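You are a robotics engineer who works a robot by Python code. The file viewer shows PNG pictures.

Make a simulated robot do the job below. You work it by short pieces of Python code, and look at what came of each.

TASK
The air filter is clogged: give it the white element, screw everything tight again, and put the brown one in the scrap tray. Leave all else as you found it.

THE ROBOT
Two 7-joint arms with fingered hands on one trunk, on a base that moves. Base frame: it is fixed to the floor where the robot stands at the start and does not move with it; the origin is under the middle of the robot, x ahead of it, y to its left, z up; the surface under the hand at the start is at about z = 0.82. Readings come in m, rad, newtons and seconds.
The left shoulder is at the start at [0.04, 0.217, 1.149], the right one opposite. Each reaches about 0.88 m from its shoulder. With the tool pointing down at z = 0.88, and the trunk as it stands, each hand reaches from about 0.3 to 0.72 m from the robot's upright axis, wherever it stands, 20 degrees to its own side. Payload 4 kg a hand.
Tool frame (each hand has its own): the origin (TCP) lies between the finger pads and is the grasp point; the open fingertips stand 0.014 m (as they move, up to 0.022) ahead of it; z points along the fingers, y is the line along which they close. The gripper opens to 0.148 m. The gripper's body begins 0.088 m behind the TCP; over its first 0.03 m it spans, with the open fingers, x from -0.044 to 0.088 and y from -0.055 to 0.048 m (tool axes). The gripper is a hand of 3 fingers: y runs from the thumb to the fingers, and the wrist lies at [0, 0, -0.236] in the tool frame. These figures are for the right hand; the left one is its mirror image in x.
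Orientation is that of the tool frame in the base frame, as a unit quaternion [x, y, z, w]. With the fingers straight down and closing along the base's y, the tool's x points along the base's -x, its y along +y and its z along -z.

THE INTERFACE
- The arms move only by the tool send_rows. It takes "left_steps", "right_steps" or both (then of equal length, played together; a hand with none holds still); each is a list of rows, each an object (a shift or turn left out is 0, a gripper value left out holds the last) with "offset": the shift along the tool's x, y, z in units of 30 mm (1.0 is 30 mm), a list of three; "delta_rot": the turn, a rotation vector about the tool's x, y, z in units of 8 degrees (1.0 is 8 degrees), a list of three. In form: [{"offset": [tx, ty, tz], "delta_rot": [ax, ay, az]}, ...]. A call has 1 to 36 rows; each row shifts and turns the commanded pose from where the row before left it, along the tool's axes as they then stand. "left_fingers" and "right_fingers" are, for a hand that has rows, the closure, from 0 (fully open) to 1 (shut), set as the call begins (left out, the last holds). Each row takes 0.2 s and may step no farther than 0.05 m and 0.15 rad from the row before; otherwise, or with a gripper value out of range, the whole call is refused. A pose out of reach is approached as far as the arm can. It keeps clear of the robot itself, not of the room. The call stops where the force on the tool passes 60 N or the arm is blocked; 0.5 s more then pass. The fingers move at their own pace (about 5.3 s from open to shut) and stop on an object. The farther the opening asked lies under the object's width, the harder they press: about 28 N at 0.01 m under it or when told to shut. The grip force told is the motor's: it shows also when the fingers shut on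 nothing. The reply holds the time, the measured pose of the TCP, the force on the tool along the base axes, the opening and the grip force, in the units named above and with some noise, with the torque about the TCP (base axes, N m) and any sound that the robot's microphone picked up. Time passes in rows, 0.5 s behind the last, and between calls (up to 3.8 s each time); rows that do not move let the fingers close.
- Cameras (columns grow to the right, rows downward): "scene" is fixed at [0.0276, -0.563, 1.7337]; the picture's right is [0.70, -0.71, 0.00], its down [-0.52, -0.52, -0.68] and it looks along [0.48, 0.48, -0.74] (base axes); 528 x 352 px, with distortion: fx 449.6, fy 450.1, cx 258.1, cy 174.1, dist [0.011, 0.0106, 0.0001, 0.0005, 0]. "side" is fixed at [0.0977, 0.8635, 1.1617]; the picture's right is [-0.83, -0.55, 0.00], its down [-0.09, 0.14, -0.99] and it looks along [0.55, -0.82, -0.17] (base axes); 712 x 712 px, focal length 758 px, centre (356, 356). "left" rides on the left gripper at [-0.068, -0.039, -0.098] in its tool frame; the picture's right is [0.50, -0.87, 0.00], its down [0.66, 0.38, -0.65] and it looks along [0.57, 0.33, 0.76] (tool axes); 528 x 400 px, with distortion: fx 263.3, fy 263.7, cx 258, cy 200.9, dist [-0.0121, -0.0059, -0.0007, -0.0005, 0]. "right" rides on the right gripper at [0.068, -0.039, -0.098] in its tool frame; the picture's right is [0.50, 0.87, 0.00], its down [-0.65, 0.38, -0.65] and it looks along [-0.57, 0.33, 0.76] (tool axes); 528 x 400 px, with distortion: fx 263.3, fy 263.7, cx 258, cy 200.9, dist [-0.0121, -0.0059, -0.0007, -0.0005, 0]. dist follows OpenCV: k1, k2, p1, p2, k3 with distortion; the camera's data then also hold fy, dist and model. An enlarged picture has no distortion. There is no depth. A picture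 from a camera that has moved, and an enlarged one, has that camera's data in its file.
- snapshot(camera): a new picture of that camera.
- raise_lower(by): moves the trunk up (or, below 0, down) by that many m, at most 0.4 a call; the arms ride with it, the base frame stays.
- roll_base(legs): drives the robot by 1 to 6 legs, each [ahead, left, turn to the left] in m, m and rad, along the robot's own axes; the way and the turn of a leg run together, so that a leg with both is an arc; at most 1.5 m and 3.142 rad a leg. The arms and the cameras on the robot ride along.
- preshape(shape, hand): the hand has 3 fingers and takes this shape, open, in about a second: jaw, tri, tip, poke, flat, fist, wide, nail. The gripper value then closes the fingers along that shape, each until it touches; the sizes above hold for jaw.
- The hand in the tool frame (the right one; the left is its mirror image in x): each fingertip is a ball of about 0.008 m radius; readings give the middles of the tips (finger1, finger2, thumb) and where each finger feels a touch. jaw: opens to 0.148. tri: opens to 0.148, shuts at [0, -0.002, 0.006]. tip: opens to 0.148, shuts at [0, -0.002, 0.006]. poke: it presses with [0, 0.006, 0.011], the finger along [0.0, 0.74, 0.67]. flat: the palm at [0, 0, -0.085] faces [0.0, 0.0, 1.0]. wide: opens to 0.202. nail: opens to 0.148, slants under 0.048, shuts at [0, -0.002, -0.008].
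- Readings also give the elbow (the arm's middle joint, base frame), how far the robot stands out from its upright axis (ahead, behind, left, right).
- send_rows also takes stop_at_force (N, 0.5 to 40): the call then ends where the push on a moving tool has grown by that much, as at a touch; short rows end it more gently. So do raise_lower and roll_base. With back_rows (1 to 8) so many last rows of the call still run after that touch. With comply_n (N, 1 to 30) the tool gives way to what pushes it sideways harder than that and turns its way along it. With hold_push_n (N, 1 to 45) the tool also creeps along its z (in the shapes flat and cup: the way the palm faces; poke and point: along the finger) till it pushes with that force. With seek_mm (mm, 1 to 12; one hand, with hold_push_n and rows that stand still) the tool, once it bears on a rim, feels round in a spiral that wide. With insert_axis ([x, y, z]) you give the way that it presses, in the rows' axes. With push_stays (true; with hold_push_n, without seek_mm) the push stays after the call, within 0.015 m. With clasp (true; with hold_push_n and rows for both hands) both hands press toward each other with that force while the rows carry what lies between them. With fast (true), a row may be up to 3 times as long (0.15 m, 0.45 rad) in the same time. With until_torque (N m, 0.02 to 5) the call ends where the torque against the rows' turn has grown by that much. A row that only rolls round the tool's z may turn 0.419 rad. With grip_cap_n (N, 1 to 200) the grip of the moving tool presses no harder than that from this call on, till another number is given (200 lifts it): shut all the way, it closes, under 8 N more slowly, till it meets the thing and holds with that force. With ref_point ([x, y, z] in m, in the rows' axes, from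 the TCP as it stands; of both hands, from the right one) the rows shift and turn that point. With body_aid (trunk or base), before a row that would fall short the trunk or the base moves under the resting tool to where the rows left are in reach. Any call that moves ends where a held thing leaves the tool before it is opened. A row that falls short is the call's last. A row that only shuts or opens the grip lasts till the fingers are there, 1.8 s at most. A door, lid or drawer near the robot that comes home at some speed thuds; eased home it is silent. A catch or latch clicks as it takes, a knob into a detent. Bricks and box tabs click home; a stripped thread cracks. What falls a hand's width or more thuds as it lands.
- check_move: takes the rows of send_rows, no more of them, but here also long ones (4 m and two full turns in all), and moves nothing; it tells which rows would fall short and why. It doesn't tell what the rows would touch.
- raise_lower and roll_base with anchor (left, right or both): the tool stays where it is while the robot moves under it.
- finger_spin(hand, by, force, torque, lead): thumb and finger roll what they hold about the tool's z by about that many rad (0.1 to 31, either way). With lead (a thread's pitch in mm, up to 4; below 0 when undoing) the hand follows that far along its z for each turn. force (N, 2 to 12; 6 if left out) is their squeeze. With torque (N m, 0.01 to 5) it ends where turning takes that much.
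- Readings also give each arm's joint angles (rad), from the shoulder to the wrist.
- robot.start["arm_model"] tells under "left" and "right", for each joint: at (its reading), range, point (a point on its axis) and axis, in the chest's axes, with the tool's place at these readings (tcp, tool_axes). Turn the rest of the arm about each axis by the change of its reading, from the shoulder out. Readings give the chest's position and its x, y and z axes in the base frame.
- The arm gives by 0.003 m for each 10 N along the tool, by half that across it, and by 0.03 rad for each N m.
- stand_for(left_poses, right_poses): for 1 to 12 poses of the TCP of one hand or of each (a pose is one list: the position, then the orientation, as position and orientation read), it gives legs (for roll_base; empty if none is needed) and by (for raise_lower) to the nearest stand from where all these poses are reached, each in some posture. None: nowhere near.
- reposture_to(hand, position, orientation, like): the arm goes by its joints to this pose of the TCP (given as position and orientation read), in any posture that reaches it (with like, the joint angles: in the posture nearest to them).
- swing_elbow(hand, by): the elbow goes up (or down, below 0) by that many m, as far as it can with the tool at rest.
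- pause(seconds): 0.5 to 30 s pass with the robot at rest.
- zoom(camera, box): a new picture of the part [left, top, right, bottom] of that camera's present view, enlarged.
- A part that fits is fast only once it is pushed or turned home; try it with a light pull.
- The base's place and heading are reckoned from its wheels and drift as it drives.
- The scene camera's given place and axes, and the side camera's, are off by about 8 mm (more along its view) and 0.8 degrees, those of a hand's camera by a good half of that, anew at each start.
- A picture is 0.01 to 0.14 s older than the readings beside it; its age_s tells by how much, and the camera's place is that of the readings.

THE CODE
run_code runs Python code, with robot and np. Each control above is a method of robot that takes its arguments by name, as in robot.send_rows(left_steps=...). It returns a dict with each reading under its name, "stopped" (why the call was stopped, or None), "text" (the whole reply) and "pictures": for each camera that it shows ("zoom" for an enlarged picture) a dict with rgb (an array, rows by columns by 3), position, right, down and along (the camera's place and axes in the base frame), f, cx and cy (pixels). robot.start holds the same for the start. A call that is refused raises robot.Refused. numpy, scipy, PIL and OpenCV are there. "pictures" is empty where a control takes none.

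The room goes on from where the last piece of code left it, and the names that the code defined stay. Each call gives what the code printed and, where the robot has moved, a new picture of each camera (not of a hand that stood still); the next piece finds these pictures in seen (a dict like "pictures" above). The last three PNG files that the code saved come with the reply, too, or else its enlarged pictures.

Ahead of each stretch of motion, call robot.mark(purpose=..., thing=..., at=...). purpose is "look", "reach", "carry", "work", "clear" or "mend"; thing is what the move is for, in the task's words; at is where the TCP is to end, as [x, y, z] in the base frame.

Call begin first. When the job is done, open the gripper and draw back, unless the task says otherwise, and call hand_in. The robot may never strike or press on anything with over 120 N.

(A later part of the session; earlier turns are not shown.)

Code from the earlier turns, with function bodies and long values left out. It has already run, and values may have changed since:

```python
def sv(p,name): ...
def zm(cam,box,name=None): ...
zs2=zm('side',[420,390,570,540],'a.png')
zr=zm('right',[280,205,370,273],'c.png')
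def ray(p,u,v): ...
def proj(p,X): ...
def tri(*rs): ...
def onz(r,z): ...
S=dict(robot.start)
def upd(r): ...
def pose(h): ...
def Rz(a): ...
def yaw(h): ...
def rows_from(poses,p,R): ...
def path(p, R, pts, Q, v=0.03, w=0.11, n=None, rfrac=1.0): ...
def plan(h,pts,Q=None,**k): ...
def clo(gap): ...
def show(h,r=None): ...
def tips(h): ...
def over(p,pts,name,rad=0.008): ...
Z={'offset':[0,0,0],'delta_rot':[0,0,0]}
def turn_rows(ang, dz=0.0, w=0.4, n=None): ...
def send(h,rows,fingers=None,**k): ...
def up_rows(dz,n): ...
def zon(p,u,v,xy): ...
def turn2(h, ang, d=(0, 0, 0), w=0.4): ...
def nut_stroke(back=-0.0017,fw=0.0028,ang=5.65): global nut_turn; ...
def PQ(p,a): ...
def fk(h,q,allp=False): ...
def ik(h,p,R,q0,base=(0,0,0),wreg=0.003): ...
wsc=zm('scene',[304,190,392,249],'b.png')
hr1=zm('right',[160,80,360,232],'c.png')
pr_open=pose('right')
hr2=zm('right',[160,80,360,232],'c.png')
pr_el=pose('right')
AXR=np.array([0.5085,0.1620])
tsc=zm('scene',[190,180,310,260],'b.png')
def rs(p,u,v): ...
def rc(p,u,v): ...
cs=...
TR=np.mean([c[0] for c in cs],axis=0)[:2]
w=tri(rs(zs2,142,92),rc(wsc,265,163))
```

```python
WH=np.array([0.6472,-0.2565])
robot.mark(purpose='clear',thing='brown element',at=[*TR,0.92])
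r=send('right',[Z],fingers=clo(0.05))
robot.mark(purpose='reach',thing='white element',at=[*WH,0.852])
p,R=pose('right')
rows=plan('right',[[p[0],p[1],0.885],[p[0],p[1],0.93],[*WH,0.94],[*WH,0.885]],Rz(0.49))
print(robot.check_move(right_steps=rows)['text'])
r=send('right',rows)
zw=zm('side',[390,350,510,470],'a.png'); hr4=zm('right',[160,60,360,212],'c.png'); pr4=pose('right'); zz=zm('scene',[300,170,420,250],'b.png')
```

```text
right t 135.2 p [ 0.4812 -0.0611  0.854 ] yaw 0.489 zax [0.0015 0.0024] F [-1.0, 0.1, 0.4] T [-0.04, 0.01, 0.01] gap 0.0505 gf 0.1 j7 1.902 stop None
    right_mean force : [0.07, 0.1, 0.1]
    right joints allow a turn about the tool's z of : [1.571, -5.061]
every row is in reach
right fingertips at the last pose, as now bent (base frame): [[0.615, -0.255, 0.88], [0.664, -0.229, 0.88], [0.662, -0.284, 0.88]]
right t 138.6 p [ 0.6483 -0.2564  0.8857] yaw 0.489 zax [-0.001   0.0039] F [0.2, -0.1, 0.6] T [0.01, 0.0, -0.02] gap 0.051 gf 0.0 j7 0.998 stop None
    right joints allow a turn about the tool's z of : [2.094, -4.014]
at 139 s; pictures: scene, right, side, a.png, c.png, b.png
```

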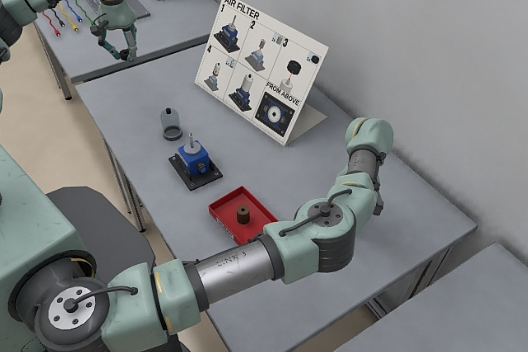

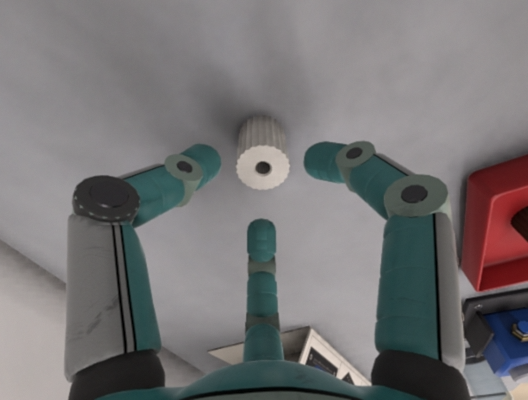

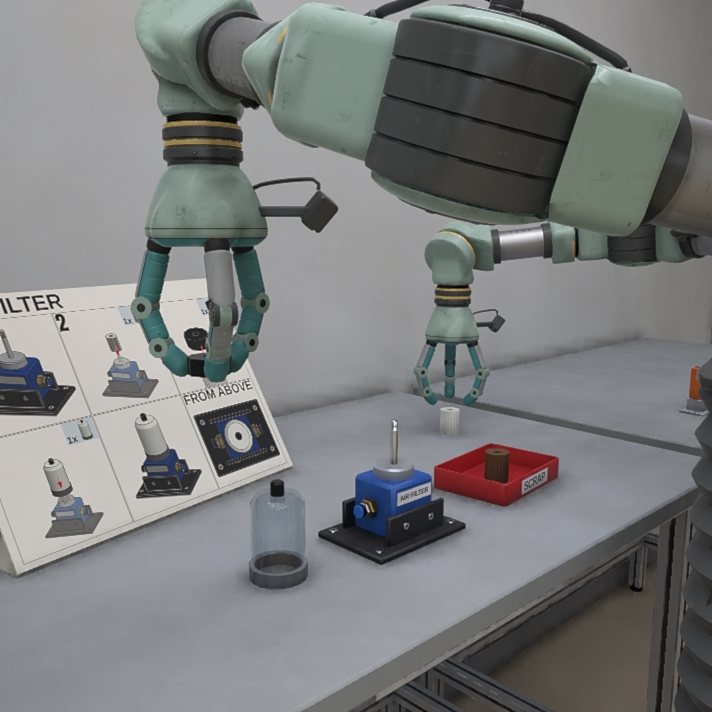

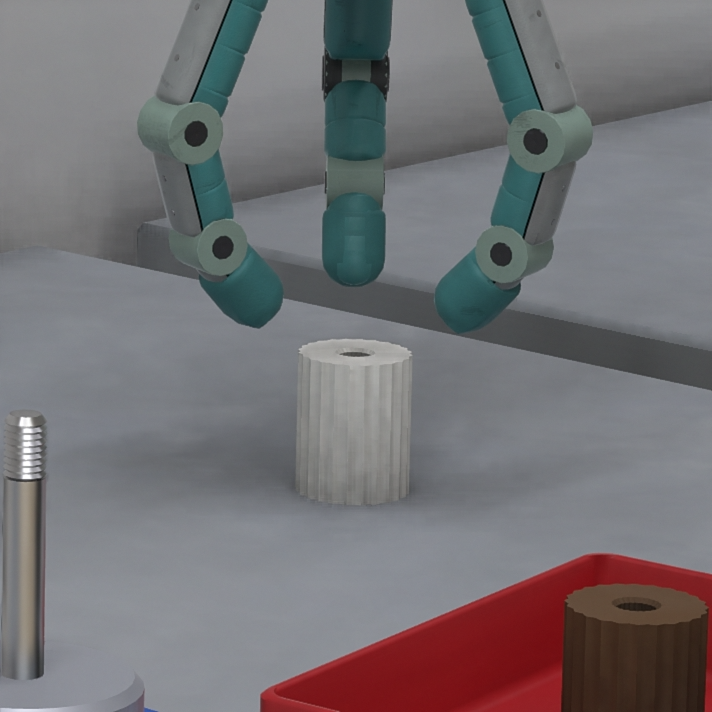

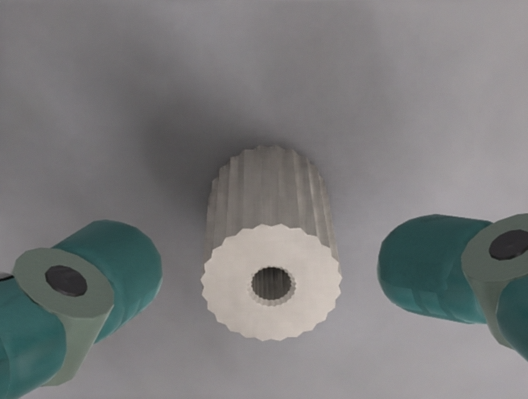

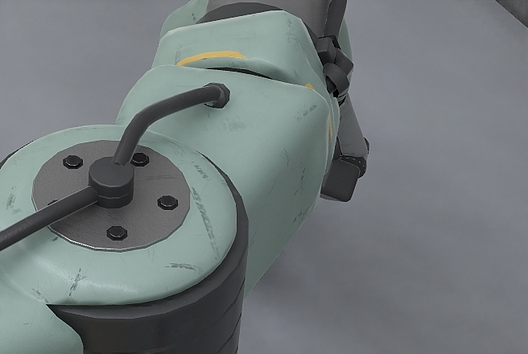

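```python
def by_width(p,u,v,wpx,D):
    z=p['f']*D/wpx
    return p['position']+z*(p['along']+(u-p['cx'])/p['f']*p['right']+(v-p['cy'])/p['f']*p['down'])
X4=by_width(hr4,272,284,142,0.032); X2=by_width(hr2,272.5,326,169,0.032); X1=by_width(hr1,270,318,168,0.032)
print(X4,X4-pr4[0]); print(X2,X2-pr_el[0]); print(X1,X1-pr_open[0])
print(onz(ray(hr4,272,284),0.859), onz(ray(hr1,270,318),0.941))
```

```text
[ 0.6494 -0.2483  0.8527] [ 0.0011  0.0081 -0.033 ]
[0.5108 0.1702 0.9354] [0.0009 0.0077 0.0005]
[0.5105 0.1694 0.9344] [ 0.0014  0.0067 -0.001 ]
[ 0.6473 -0.252   0.859 ] [0.5076 0.1645 0.941 ]
at 139 s; pictures: none, as the robot has not moved
```

```python
p,R=pose('right')
r=send('right',plan('right',[[p[0]+0.0004,p[1]+0.0005,0.8515]],v=0.012),fingers=clo(0.043))
r=send('right',[Z],fingers=clo(0.018),grip_cap_n=18)
print(S['right_fingertips'])
zw=zm('side',[390,350,510,470],'a.png'); hr5=zm('right',[160,80,360,232],'c.png'); pr5=pose('right')
```

```text
right t 139.9 p [ 0.6475 -0.2555  0.8513] yaw 0.489 zax [-0.001   0.0039] F [-0.7, -0.5, -1.0] T [0.02, -0.04, 0.0] gap 0.0416 gf 0.1 j7 1.019 stop None
    right joints allow a turn about the tool's z of : [2.094, -4.014]
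right t 141.2 p [ 0.6477 -0.2556  0.8514] yaw 0.489 zax [0.0015 0.0024] F [-0.3, 0.7, 0.7] T [0.02, -0.02, -0.01] gap 0.0274 gf 17.8 j7 1.019 stop None
    right_mean force : [0.11, -0.04, 0.19]
    right_touch : [[0.0142, 0.0088, 0.0047], [-0.014, 0.0092, 0.0051], [0.0, -0.0149, 0.0051]]
    right joints allow a turn about the tool's z of : [2.094, -4.014]
[[0.0189, 0.0098, 0.0042], [-0.0187, 0.0099, 0.0046], [-0.0003, -0.0207, 0.0049]]
at 141 s; pictures: scene, right, side, a.png, c.png
```

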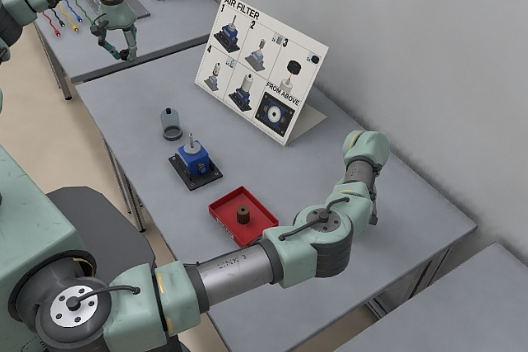

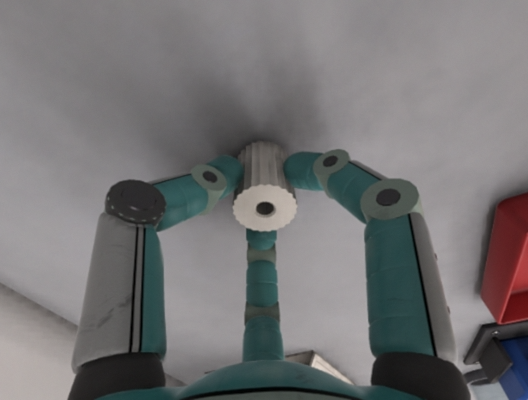

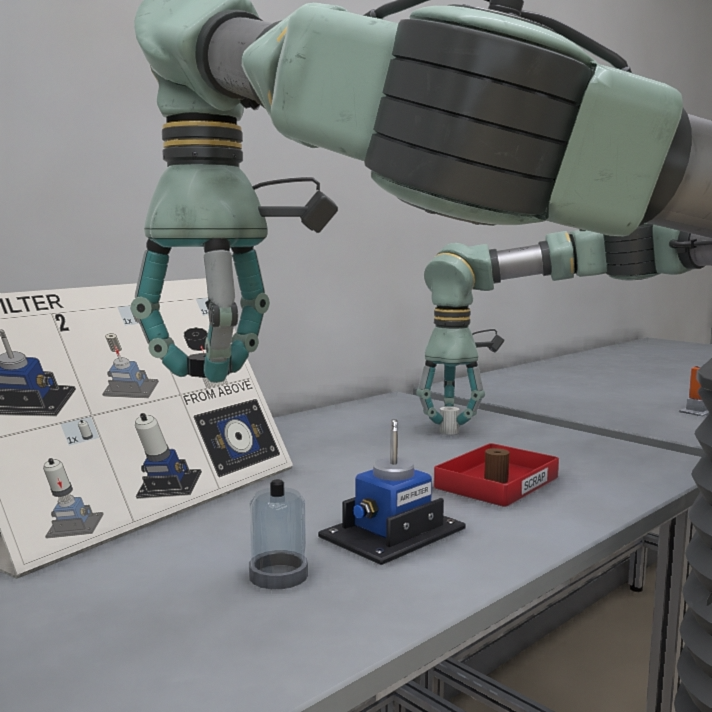

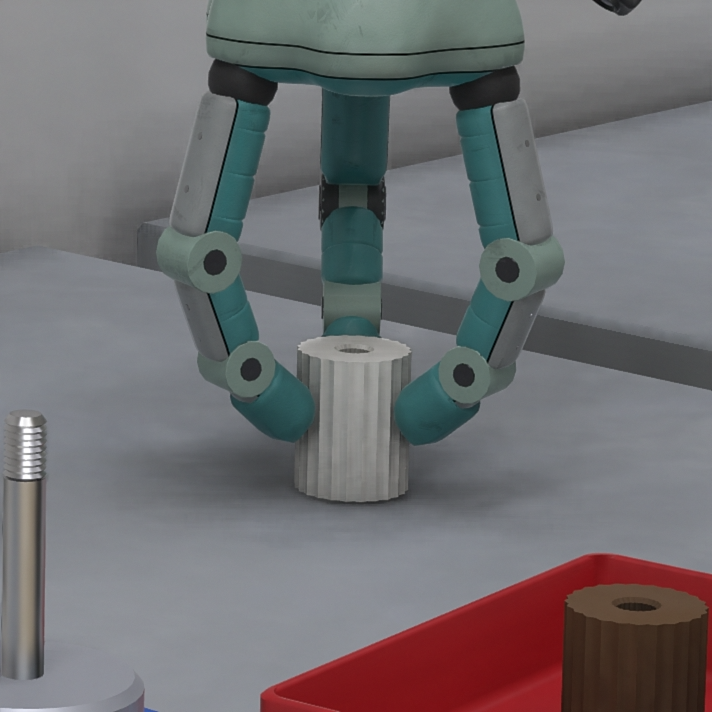

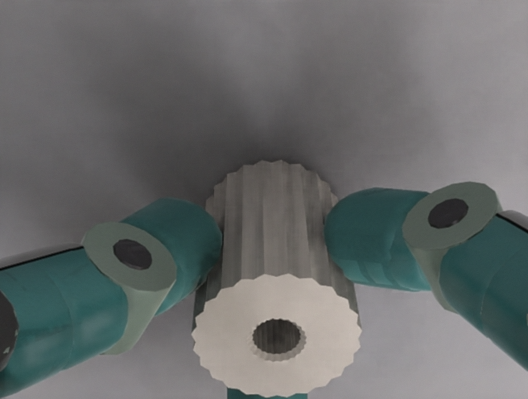

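```python
T0=np.array([0.5094,0.1616])
robot.mark(purpose='carry',thing='white element',at=[*T0,0.933])
p,R=pose('right')
ps=path(p,R,[[p[0],p[1],0.88],[0.635,-0.23,0.98],[*T0,1.04],[*T0,0.993]],Rz(0.49)); print(np.array([q for q,_ in ps])[-8:])
rows=rows_from(ps,p,R)
t=robot.check_move(right_steps=rows)['text']; print(t)
if 'every row' in t:
    r=send('right',rows)
    zz=zm('side',[335,355,455,475],'a.png'); hr6=zm('right',[160,50,360,202],'c.png'); pr6=pose('right'); hr6b=zm('right',[160,80,360,232],'b.png')
```

```text
[[0.5424 0.0587 1.0225]
 [0.5337 0.086  1.025 ]
 [0.5249 0.1133 1.0266]
 [0.5167 0.1389 1.0258]
 [0.5108 0.1573 1.0188]
 [0.5094 0.1616 1.005 ]
 [0.5094 0.1616 0.996 ]
 [0.5094 0.1616 0.993 ]]
every row is in reach
right fingertips at the last pose, as now bent (base frame): [[0.487, 0.161, 0.989], [0.521, 0.179, 0.989], [0.518, 0.144, 0.989]]
right t 146.5 p [0.5086 0.1623 0.9936] yaw 0.489 zax [-0.0005  0.0019] F [-0.1, -0.6, -0.1] T [0.0, 0.01, 0.01] gap 0.0274 gf 18.3 j7 1.669 stop None
    right_touch : [[0.014, 0.0102, 0.0057], [-0.0136, 0.0105, 0.0056], [-0.0003, -0.0138, 0.0053]]
    right joints allow a turn about the tool's z of : [1.396, -4.538]
at 147 s; pictures: scene, right, side, a.png, c.png, b.png
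```

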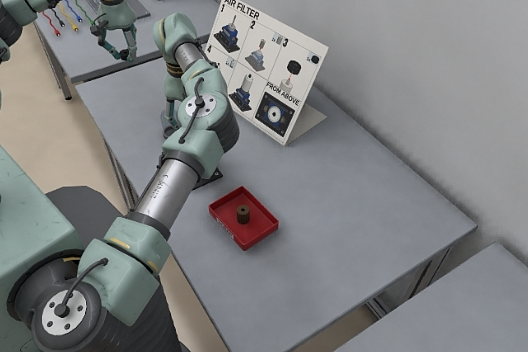

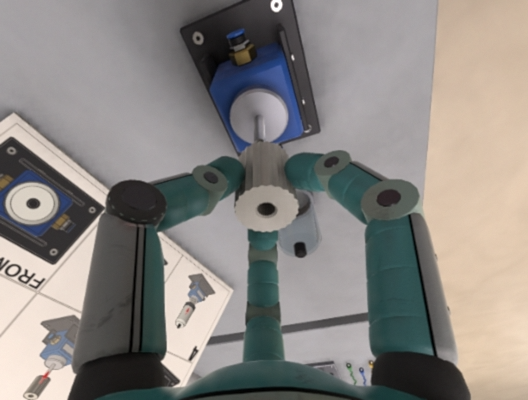

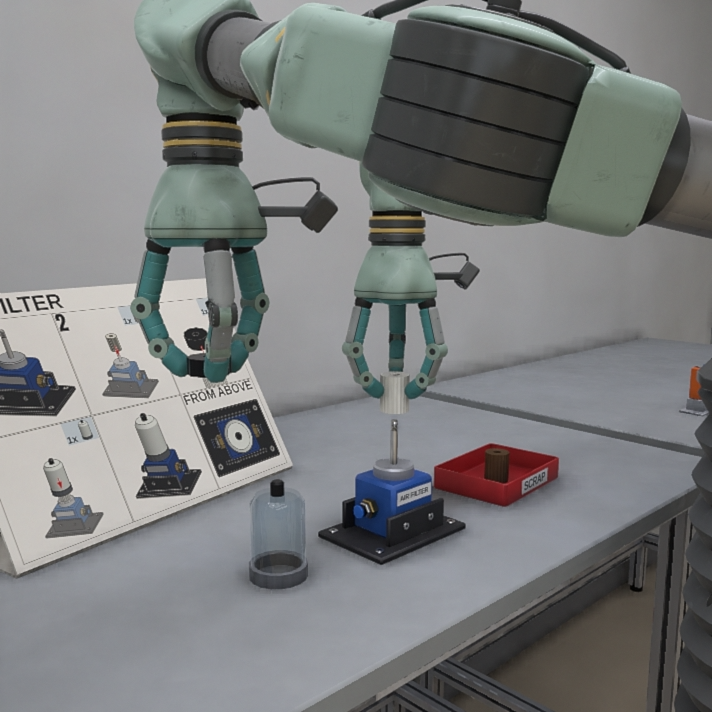

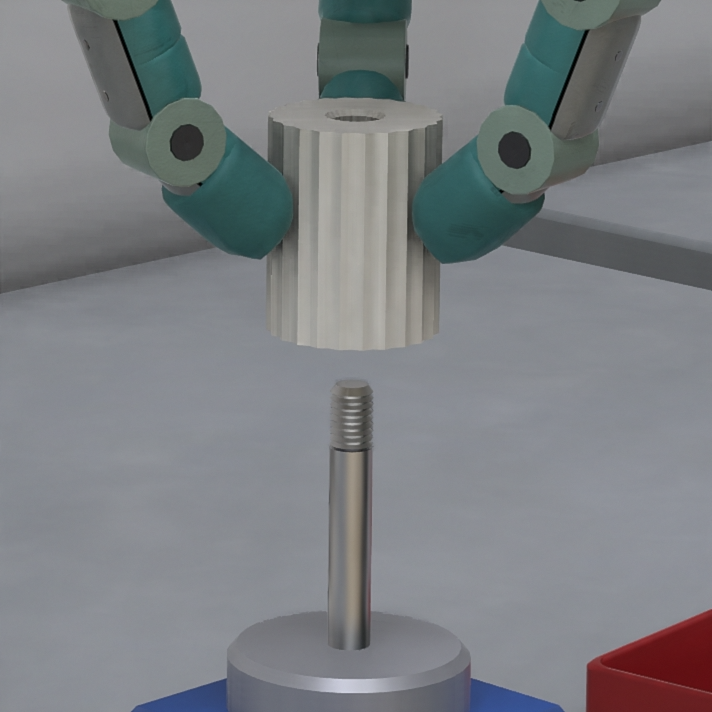

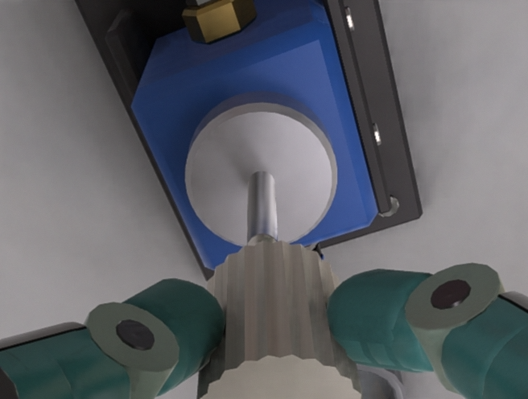

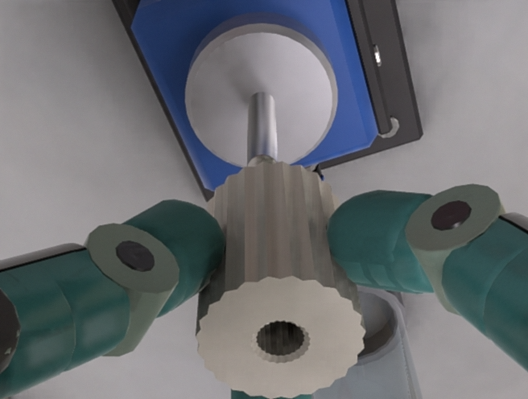

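```python
hq=zm('right',[215,110,315,186],'a.png'); hq2=zm('right',[215,160,315,236],'b.png')
print(hq['f'],hq['cx'],hq['cy'],hq['right'],hq2['cx'],hq2['cy'])
```

```text
1381.8 227.0 477.1 [-0.8494  0.5276  0.0011] 227.1 214.7
at 147 s; pictures: a.png, b.png
```

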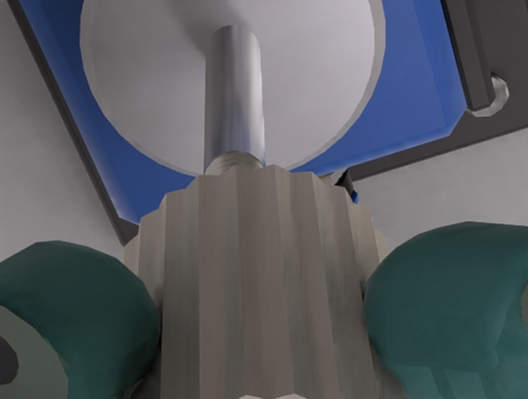

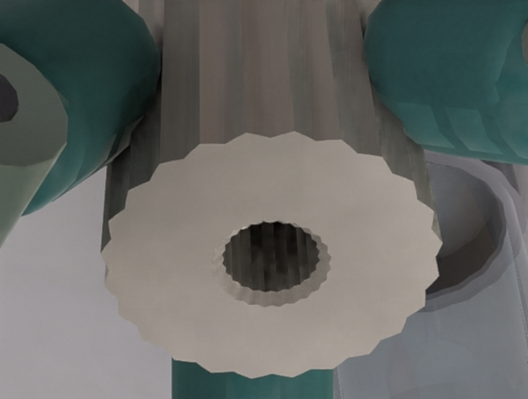

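```python
def rel_rows(h,d,n):
    o=pose(h)[1].inv().apply(np.array(d,float))/0.03/n
    return [{'offset':o.tolist()} for _ in range(n)]
r=send('right',rel_rows('right',[0.0016,-0.0021,-0.005],2)+up_rows(-0.014,4),stop_at_force=4)
zz=zm('side',[335,355,455,475],'a.png'); hq=zm('right',[200,100,330,198],'b.png')
```

```text
right t 148.3 p [0.5106 0.1599 0.9738] yaw 0.491 zax [-0.0005  0.0019] F [-0.3, 0.4, 0.7] T [0.02, 0.0, -0.02] gap 0.0273 gf 18.0 j7 1.691 stop None
    right_touch : [[0.0139, 0.0095, 0.0053], [-0.0143, 0.0101, 0.0045], [0.0, -0.0138, 0.0048]]
    right joints allow a turn about the tool's z of : [1.396, -4.712]
at 148 s; pictures: scene, right, side, a.png, b.png
```

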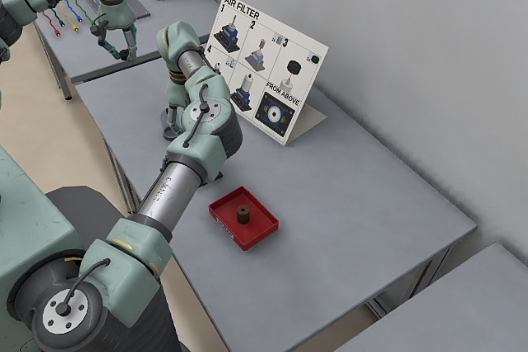

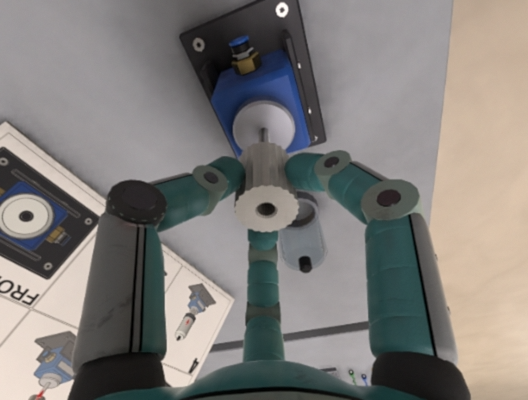

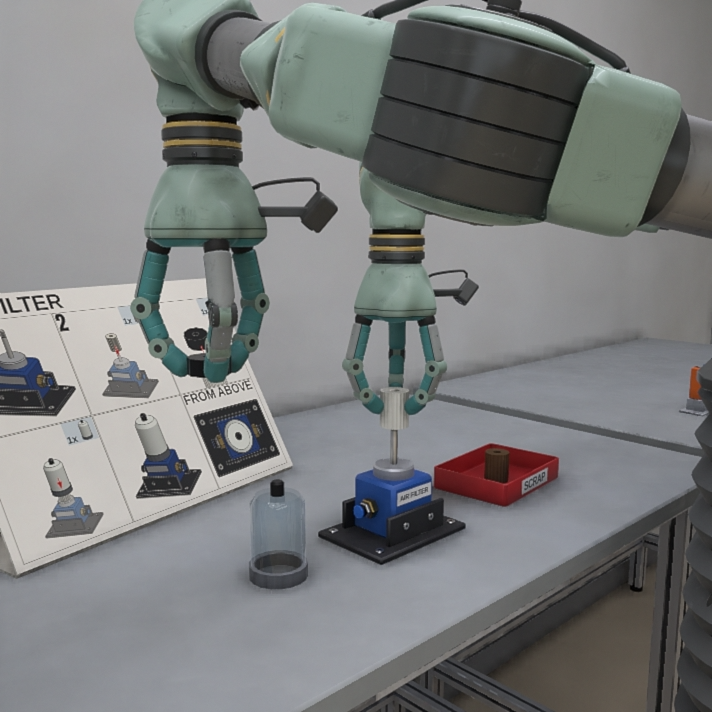

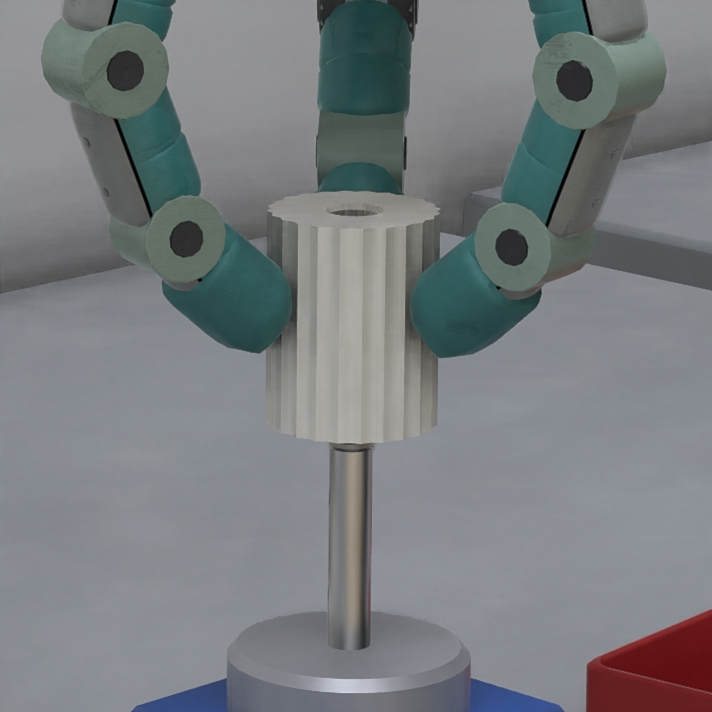

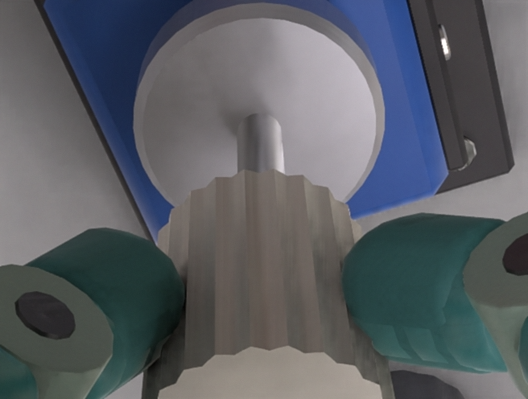

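```python
r=send('right',up_rows(-0.035,7)+up_rows(-0.014,7),stop_at_force=4)
zz=zm('side',[335,375,455,495],'a.png')
```

```text
right t 151.6 p [0.5111 0.1596 0.9323] yaw 0.491 zax [-0.0029  0.0034] F [-0.8, 0.8, 1.5] T [0.04, 0.01, 0.01] gap 0.0274 gf 17.9 j7 1.721 stop stopped in row 14 (right hand): the force on the tool changed by as much as was asked; the commanded pose now lies on the row's line, as far along as the tool got
    right_touch : [[0.0137, 0.0101, 0.0046], [-0.014, 0.0101, 0.0054], [0.0009, -0.0138, 0.0047]]
    right joints allow a turn about the tool's z of : [1.396, -4.712]
    stopped in row 14 (right hand) : the force on the tool changed by as much as was asked; the commanded pose now lies on the row's line, as far along as the tool got
at 152 s; pictures: scene, right, side, a.png
```

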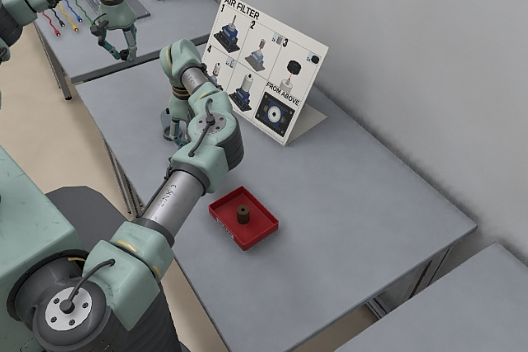

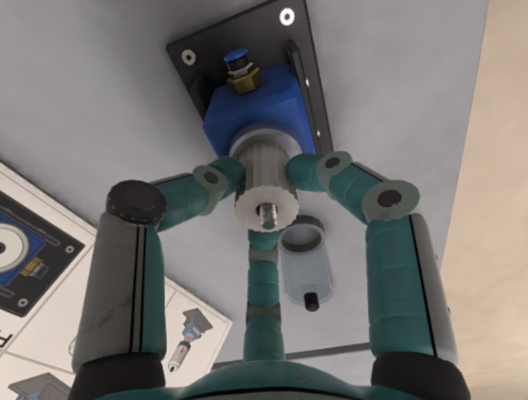

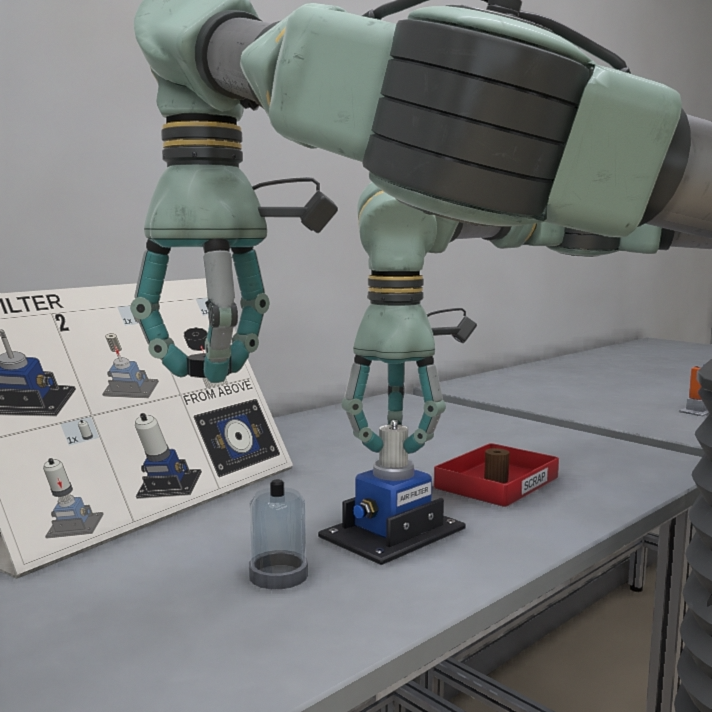

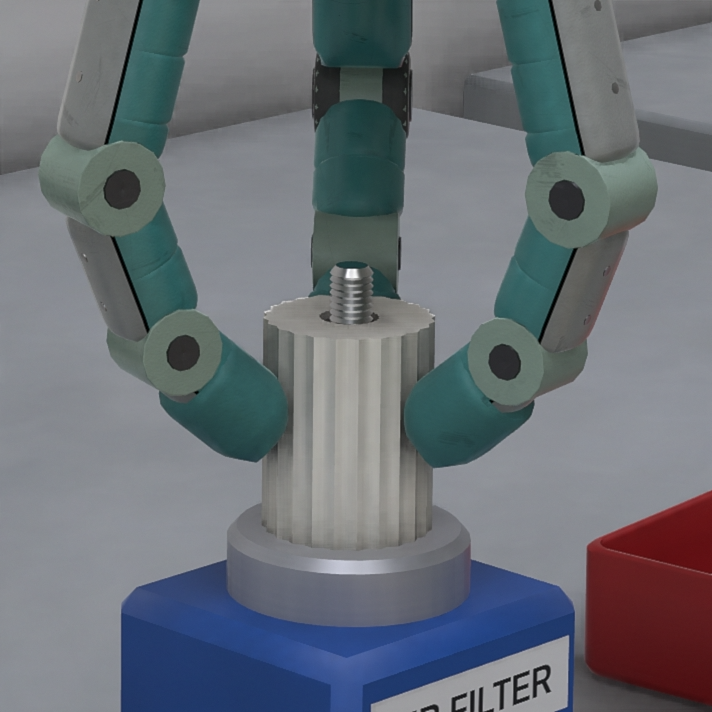

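```python
robot.mark(purpose='clear',thing='white element',at=[0.52,-0.30,1.03])
r=send('right',[Z],fingers=clo(0.052))
pR,RR=pose('right'); pL,RL=pose('left')
rowsR=rows_from(path(pR,RR,[[pR[0],pR[1],0.97],[pR[0],pR[1],1.025],[0.52,-0.30,1.03]],RR,v=0.033),pR,RR)
NT=np.array([0.5085,0.1619,0.975])
rowsL=rows_from(path(pL,RL,[[NT[0],NT[1],1.04],[NT[0],NT[1],0.995],NT],Rz(4.0),v=0.025),pL,RL)
k=9
print(len(rowsR),len(rowsL))
fullL=[Z]*k+rowsL; fullR=rowsR+[Z]*(len(fullL)-len(rowsR))
t=robot.check_move(left_steps=fullL,right_steps=fullR)['text']; print(t)
if 'every row' in t:
    robot.mark(purpose='carry',thing='nut of the air filter',at=[NT[0],NT[1],0.962])
    r=upd(robot.send_rows(left_steps=fullL,right_steps=fullR)); show('left'); show('right')
    zz=zm('side',[335,375,455,495],'a.png'); hl8=zm('left',[160,80,360,232],'c.png'); zsc=zm('scene',[150,110,238,169],'b.png')
```

```text
right t 152.9 p [0.5105 0.1599 0.9312] yaw 0.491 zax [-0.0005  0.0019] F [-1.1, 0.3, 0.2] T [-0.03, 0.03, 0.0] gap 0.0521 gf 0.1 j7 1.723 stop None
    right_mean force : [-0.37, 0.05, 1.01]
    right joints allow a turn about the tool's z of : [1.396, -4.712]
21 16
every row is in reach
left fingertips at the last pose, as now bent (base frame): [[0.502, 0.14, 0.969], [0.528, 0.168, 0.969], [0.49, 0.176, 0.968]]
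right fingertips at the last pose, as now bent (base frame): [[0.486, -0.299, 1.025], [0.537, -0.272, 1.025], [0.536, -0.331, 1.024]]
left t 159.3 p [0.5068 0.1615 0.9732] yaw -2.281 zax [0.0036 0.0017] F [-0.2, 0.3, 0.7] T [0.01, 0.04, 0.03] gap 0.0299 gf 22.0 j7 2.758 stop None
right t 159.3 p [ 0.5192 -0.3     1.0318] yaw 0.491 zax [-0.0029  0.0034] F [0.1, 0.1, 0.2] T [0.0, 0.02, 0.0] gap 0.0524 gf 0.0 j7 1.166 stop None
at 159 s; pictures: scene, right, left, side, a.png, c.png, b.png
```

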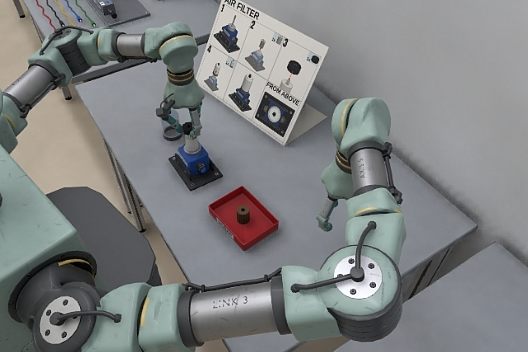

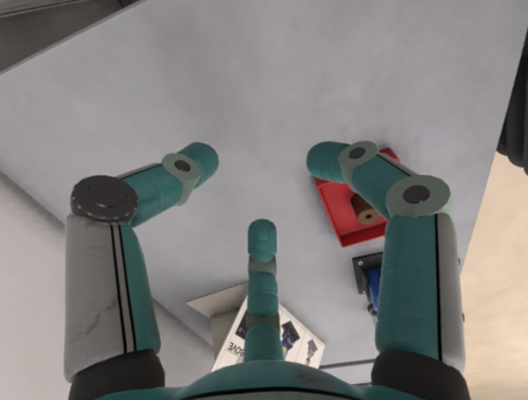

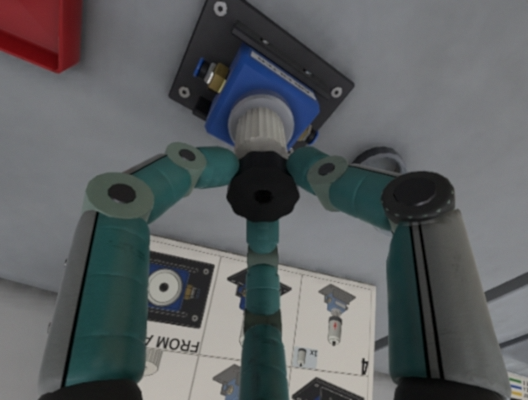

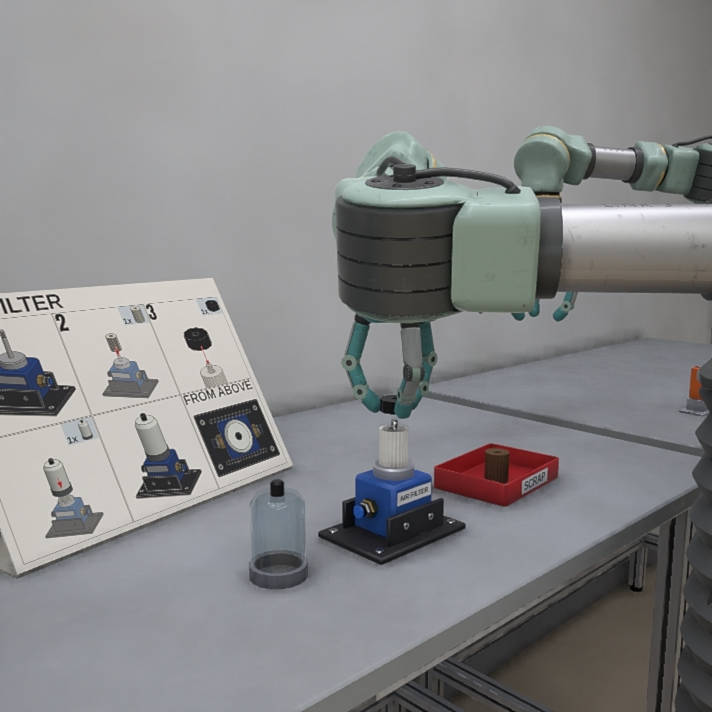

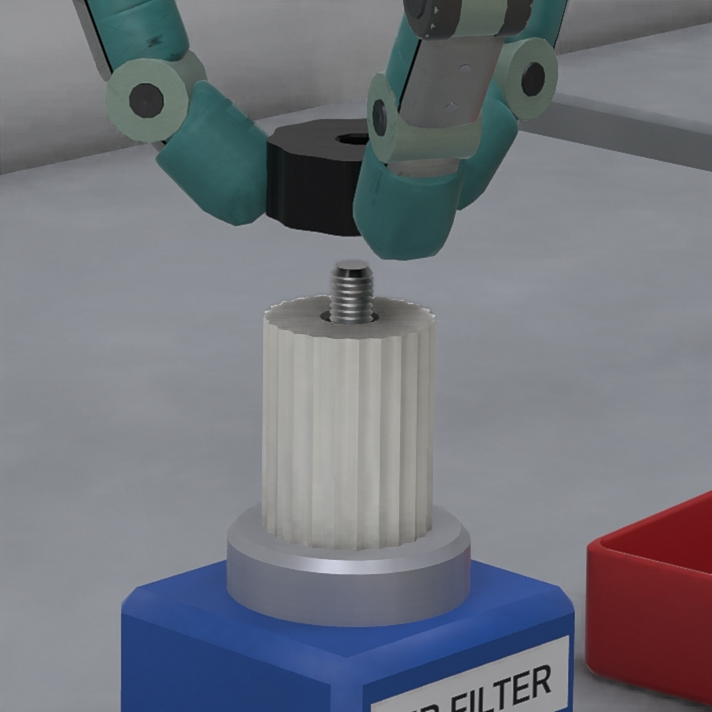

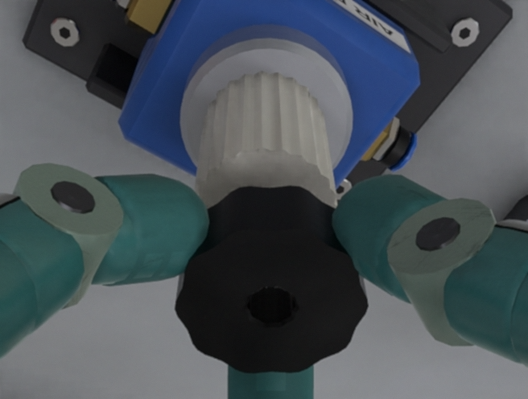

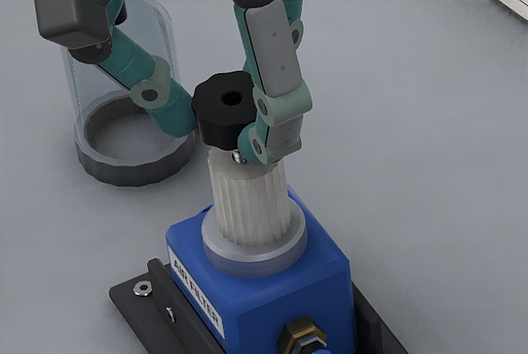

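```python
r=send('left',rel_rows('left',[0.0015,0.0003,-0.005],2)+up_rows(-0.014,7),stop_at_force=3)
zz=zm('side',[335,375,455,495],'a.png'); hl8=zm('left',[160,80,360,232],'c.png'); zsc=zm('scene',[150,110,238,169],'b.png')
```

```text
left t 161.9 p [0.5096 0.1617 0.9587] yaw -2.281 zax [0.0018 0.0008] F [-0.6, 0.3, 0.5] T [-0.01, 0.04, -0.01] gap 0.0299 gf 21.6 j7 2.765 stop stopped in row 9 (left hand): the force on the tool changed by as much as was asked; the commanded pose now lies on the row's line, as far along as the tool got
    left_touch : [[-0.0165, 0.0071, 0.0061], [0.015, 0.0093, 0.0049], [0.0015, -0.0163, 0.0065]]
    left joints allow a turn about the tool's z of : [5.934, -0.524]
    stopped in row 9 (left hand) : the force on the tool changed by as much as was asked; the commanded pose now lies on the row's line, as far along as the tool got
at 162 s; pictures: scene, left, side, a.png, c.png, b.png
```

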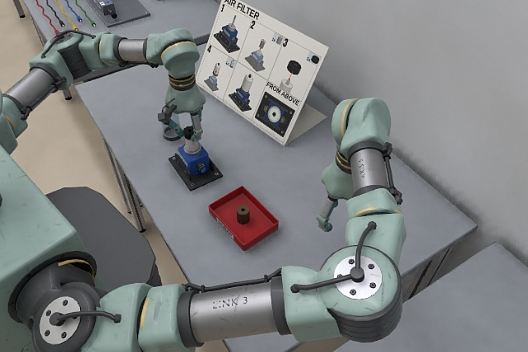

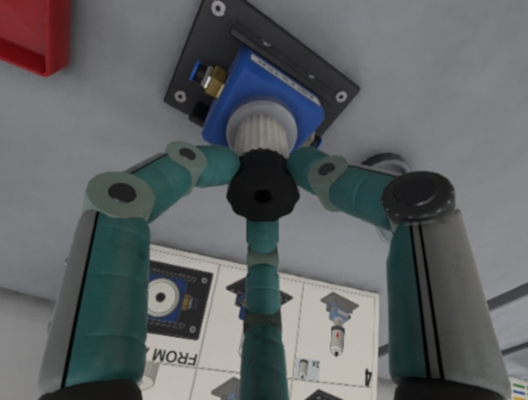

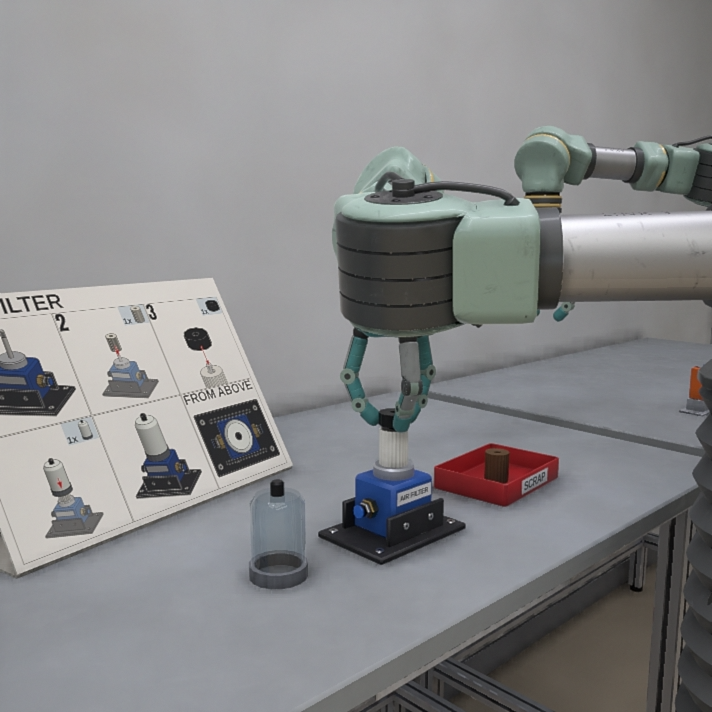

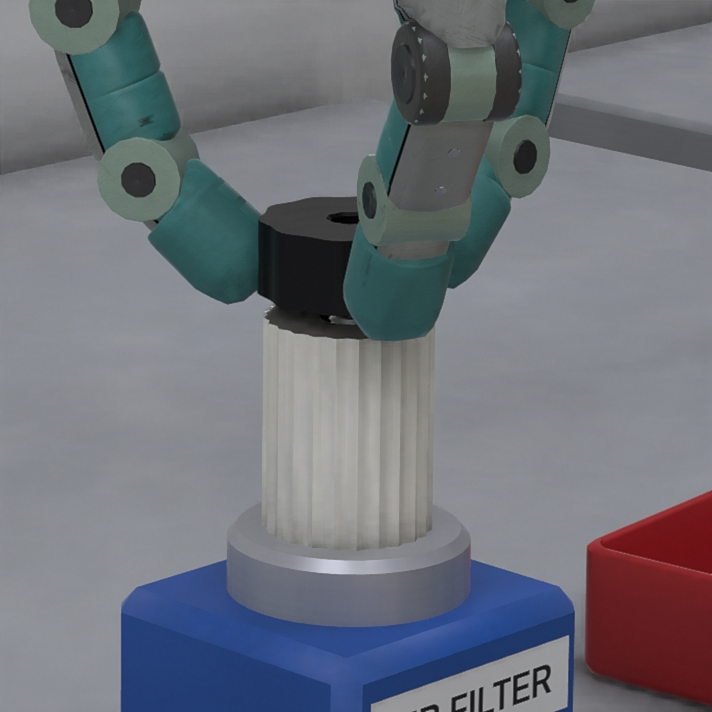

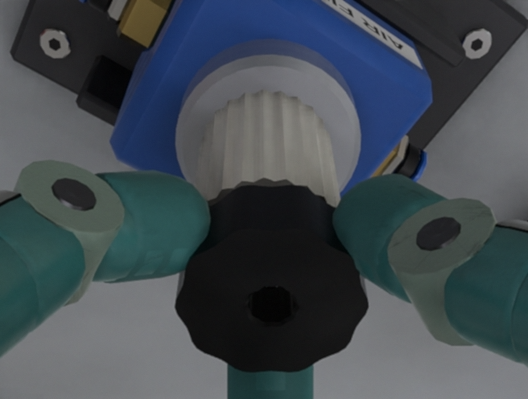

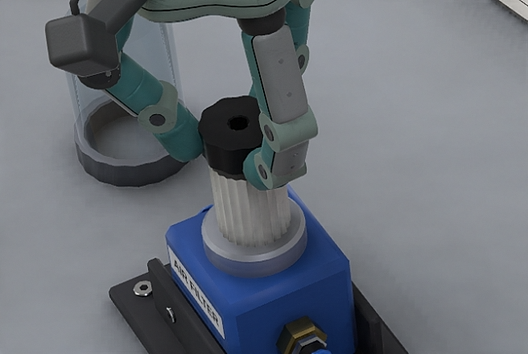

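```python
robot.mark(purpose='work',thing='nut of the air filter',at=[0.509,0.162,0.954])
r=send('left',turn_rows(-5.5,-0.0011,0.35),hold_push_n=3,until_torque=0.15)
zz=zm('side',[335,375,455,495],'a.png'); hl8=zm('left',[160,80,360,232],'c.png')
```

```text
left t 166.0 p [0.5075 0.1604 0.9579] yaw -1.509 zax [-0.0028 -0.0001] F [-1.4, -0.5, 2.9] T [0.0, 0.02, 0.02] gap 0.03 gf 22.5 j7 -2.485 stop None
    left_touch : [[-0.0151, 0.0061, 0.0049], [0.0152, 0.0092, 0.0049], [0.0014, -0.0164, 0.0061]]
    left joints allow a turn about the tool's z of : [0.524, -6.109]
at 166 s; pictures: scene, left, side, a.png, c.png
```

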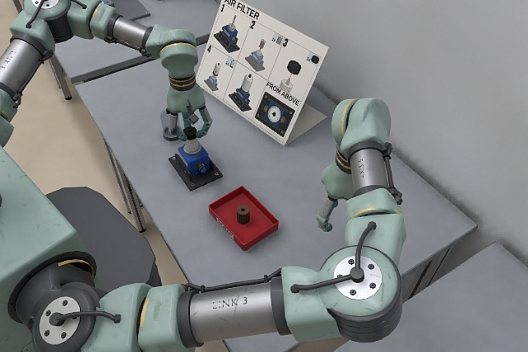

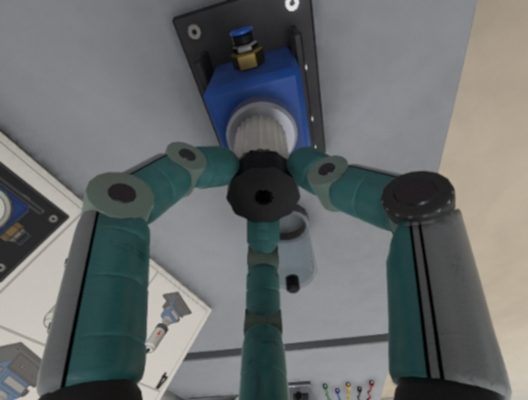

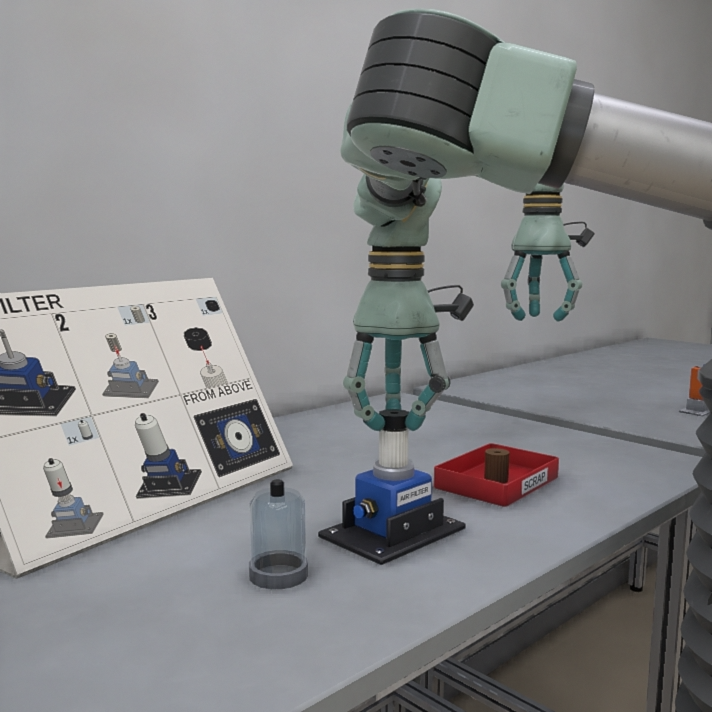

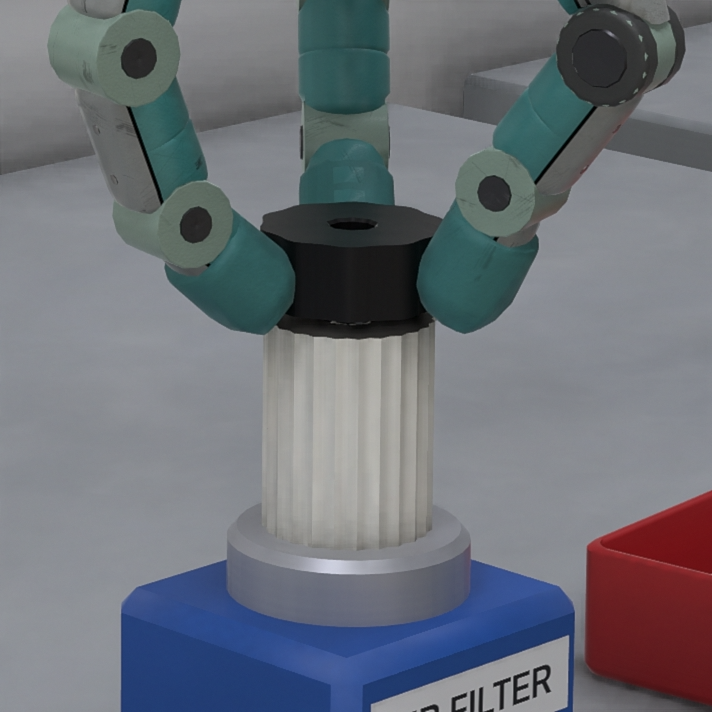

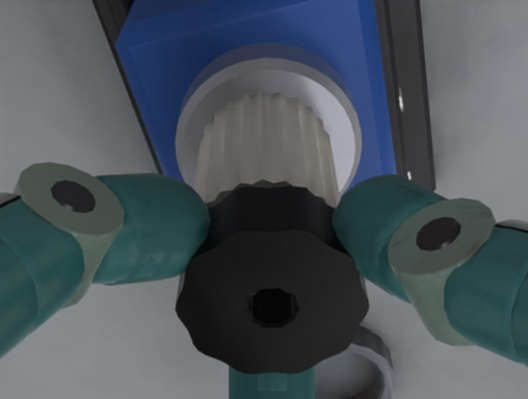

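```python
on_turn=5.5
def nut_on(ang=5.6,back=0.0008,tq=0.12,fwd=None):
    global on_turn
    send('left',[Z],fingers=clo(0.048))
    send('left',turn_rows(ang,back,0.41))
    send('left',[Z],fingers=clo(0.020))
    fwd=ang if fwd is None else fwd
    r=send('left',turn_rows(-fwd,-0.0002*fwd,0.41),hold_push_n=2,until_torque=tq); on_turn+=fwd
    return r
nut_on()
zz=zm('side',[335,375,455,495],'a.png'); hl8=zm('left',[160,80,360,232],'c.png')
```

```text
left t 167.2 p [0.5081 0.1617 0.9564] yaw -1.503 zax [0. 0.] F [-0.2, -1.0, -0.4] T [0.04, 0.02, -0.01] gap 0.0482 gf 0.0 j7 -2.477 stop None
    left_mean force : [-0.34, -0.23, 1.81]
    left joints allow a turn about the tool's z of : [0.524, -6.109]
left t 170.6 p [0.5082 0.1624 0.9577] yaw -2.190 zax [-0.0001  0.0045] F [-0.2, 0.2, -0.1] T [-0.02, 0.05, 0.05] gap 0.0483 gf 0.1 j7 2.88 stop None
    left joints allow a turn about the tool's z of : [6.109, -0.349]
left t 172.4 p [0.5096 0.1633 0.9571] yaw -2.192 zax [-0.001   0.0063] F [-1.0, 1.3, -2.3] T [-0.03, -0.04, -0.06] gap 0.0334 gf 20.4 j7 2.876 stop None
    left_mean force : [-0.46, 0.47, -0.06]
    left_touch : [[-0.0142, 0.0086, 0.0047], [0.015, 0.0081, 0.0059], [-0.0003, -0.0176, 0.005]]
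    left joints allow a turn about the tool's z of : [6.109, -0.349]
left t 176.4 p [0.5092 0.1616 0.9546] yaw -1.509 zax [-0.0015  0.0014] F [0.7, 2.0, 1.6] T [0.01, 0.01, 0.05] gap 0.0335 gf 27.7 j7 -2.475 stop None
    left_touch : [[-0.0139, 0.009, 0.0041], [0.016, 0.008, 0.0049], [-0.0012, -0.017, 0.0051]]
    left joints allow a turn about the tool's z of : [0.524, -6.109]
at 176 s; pictures: scene, left, side, a.png, c.png
```

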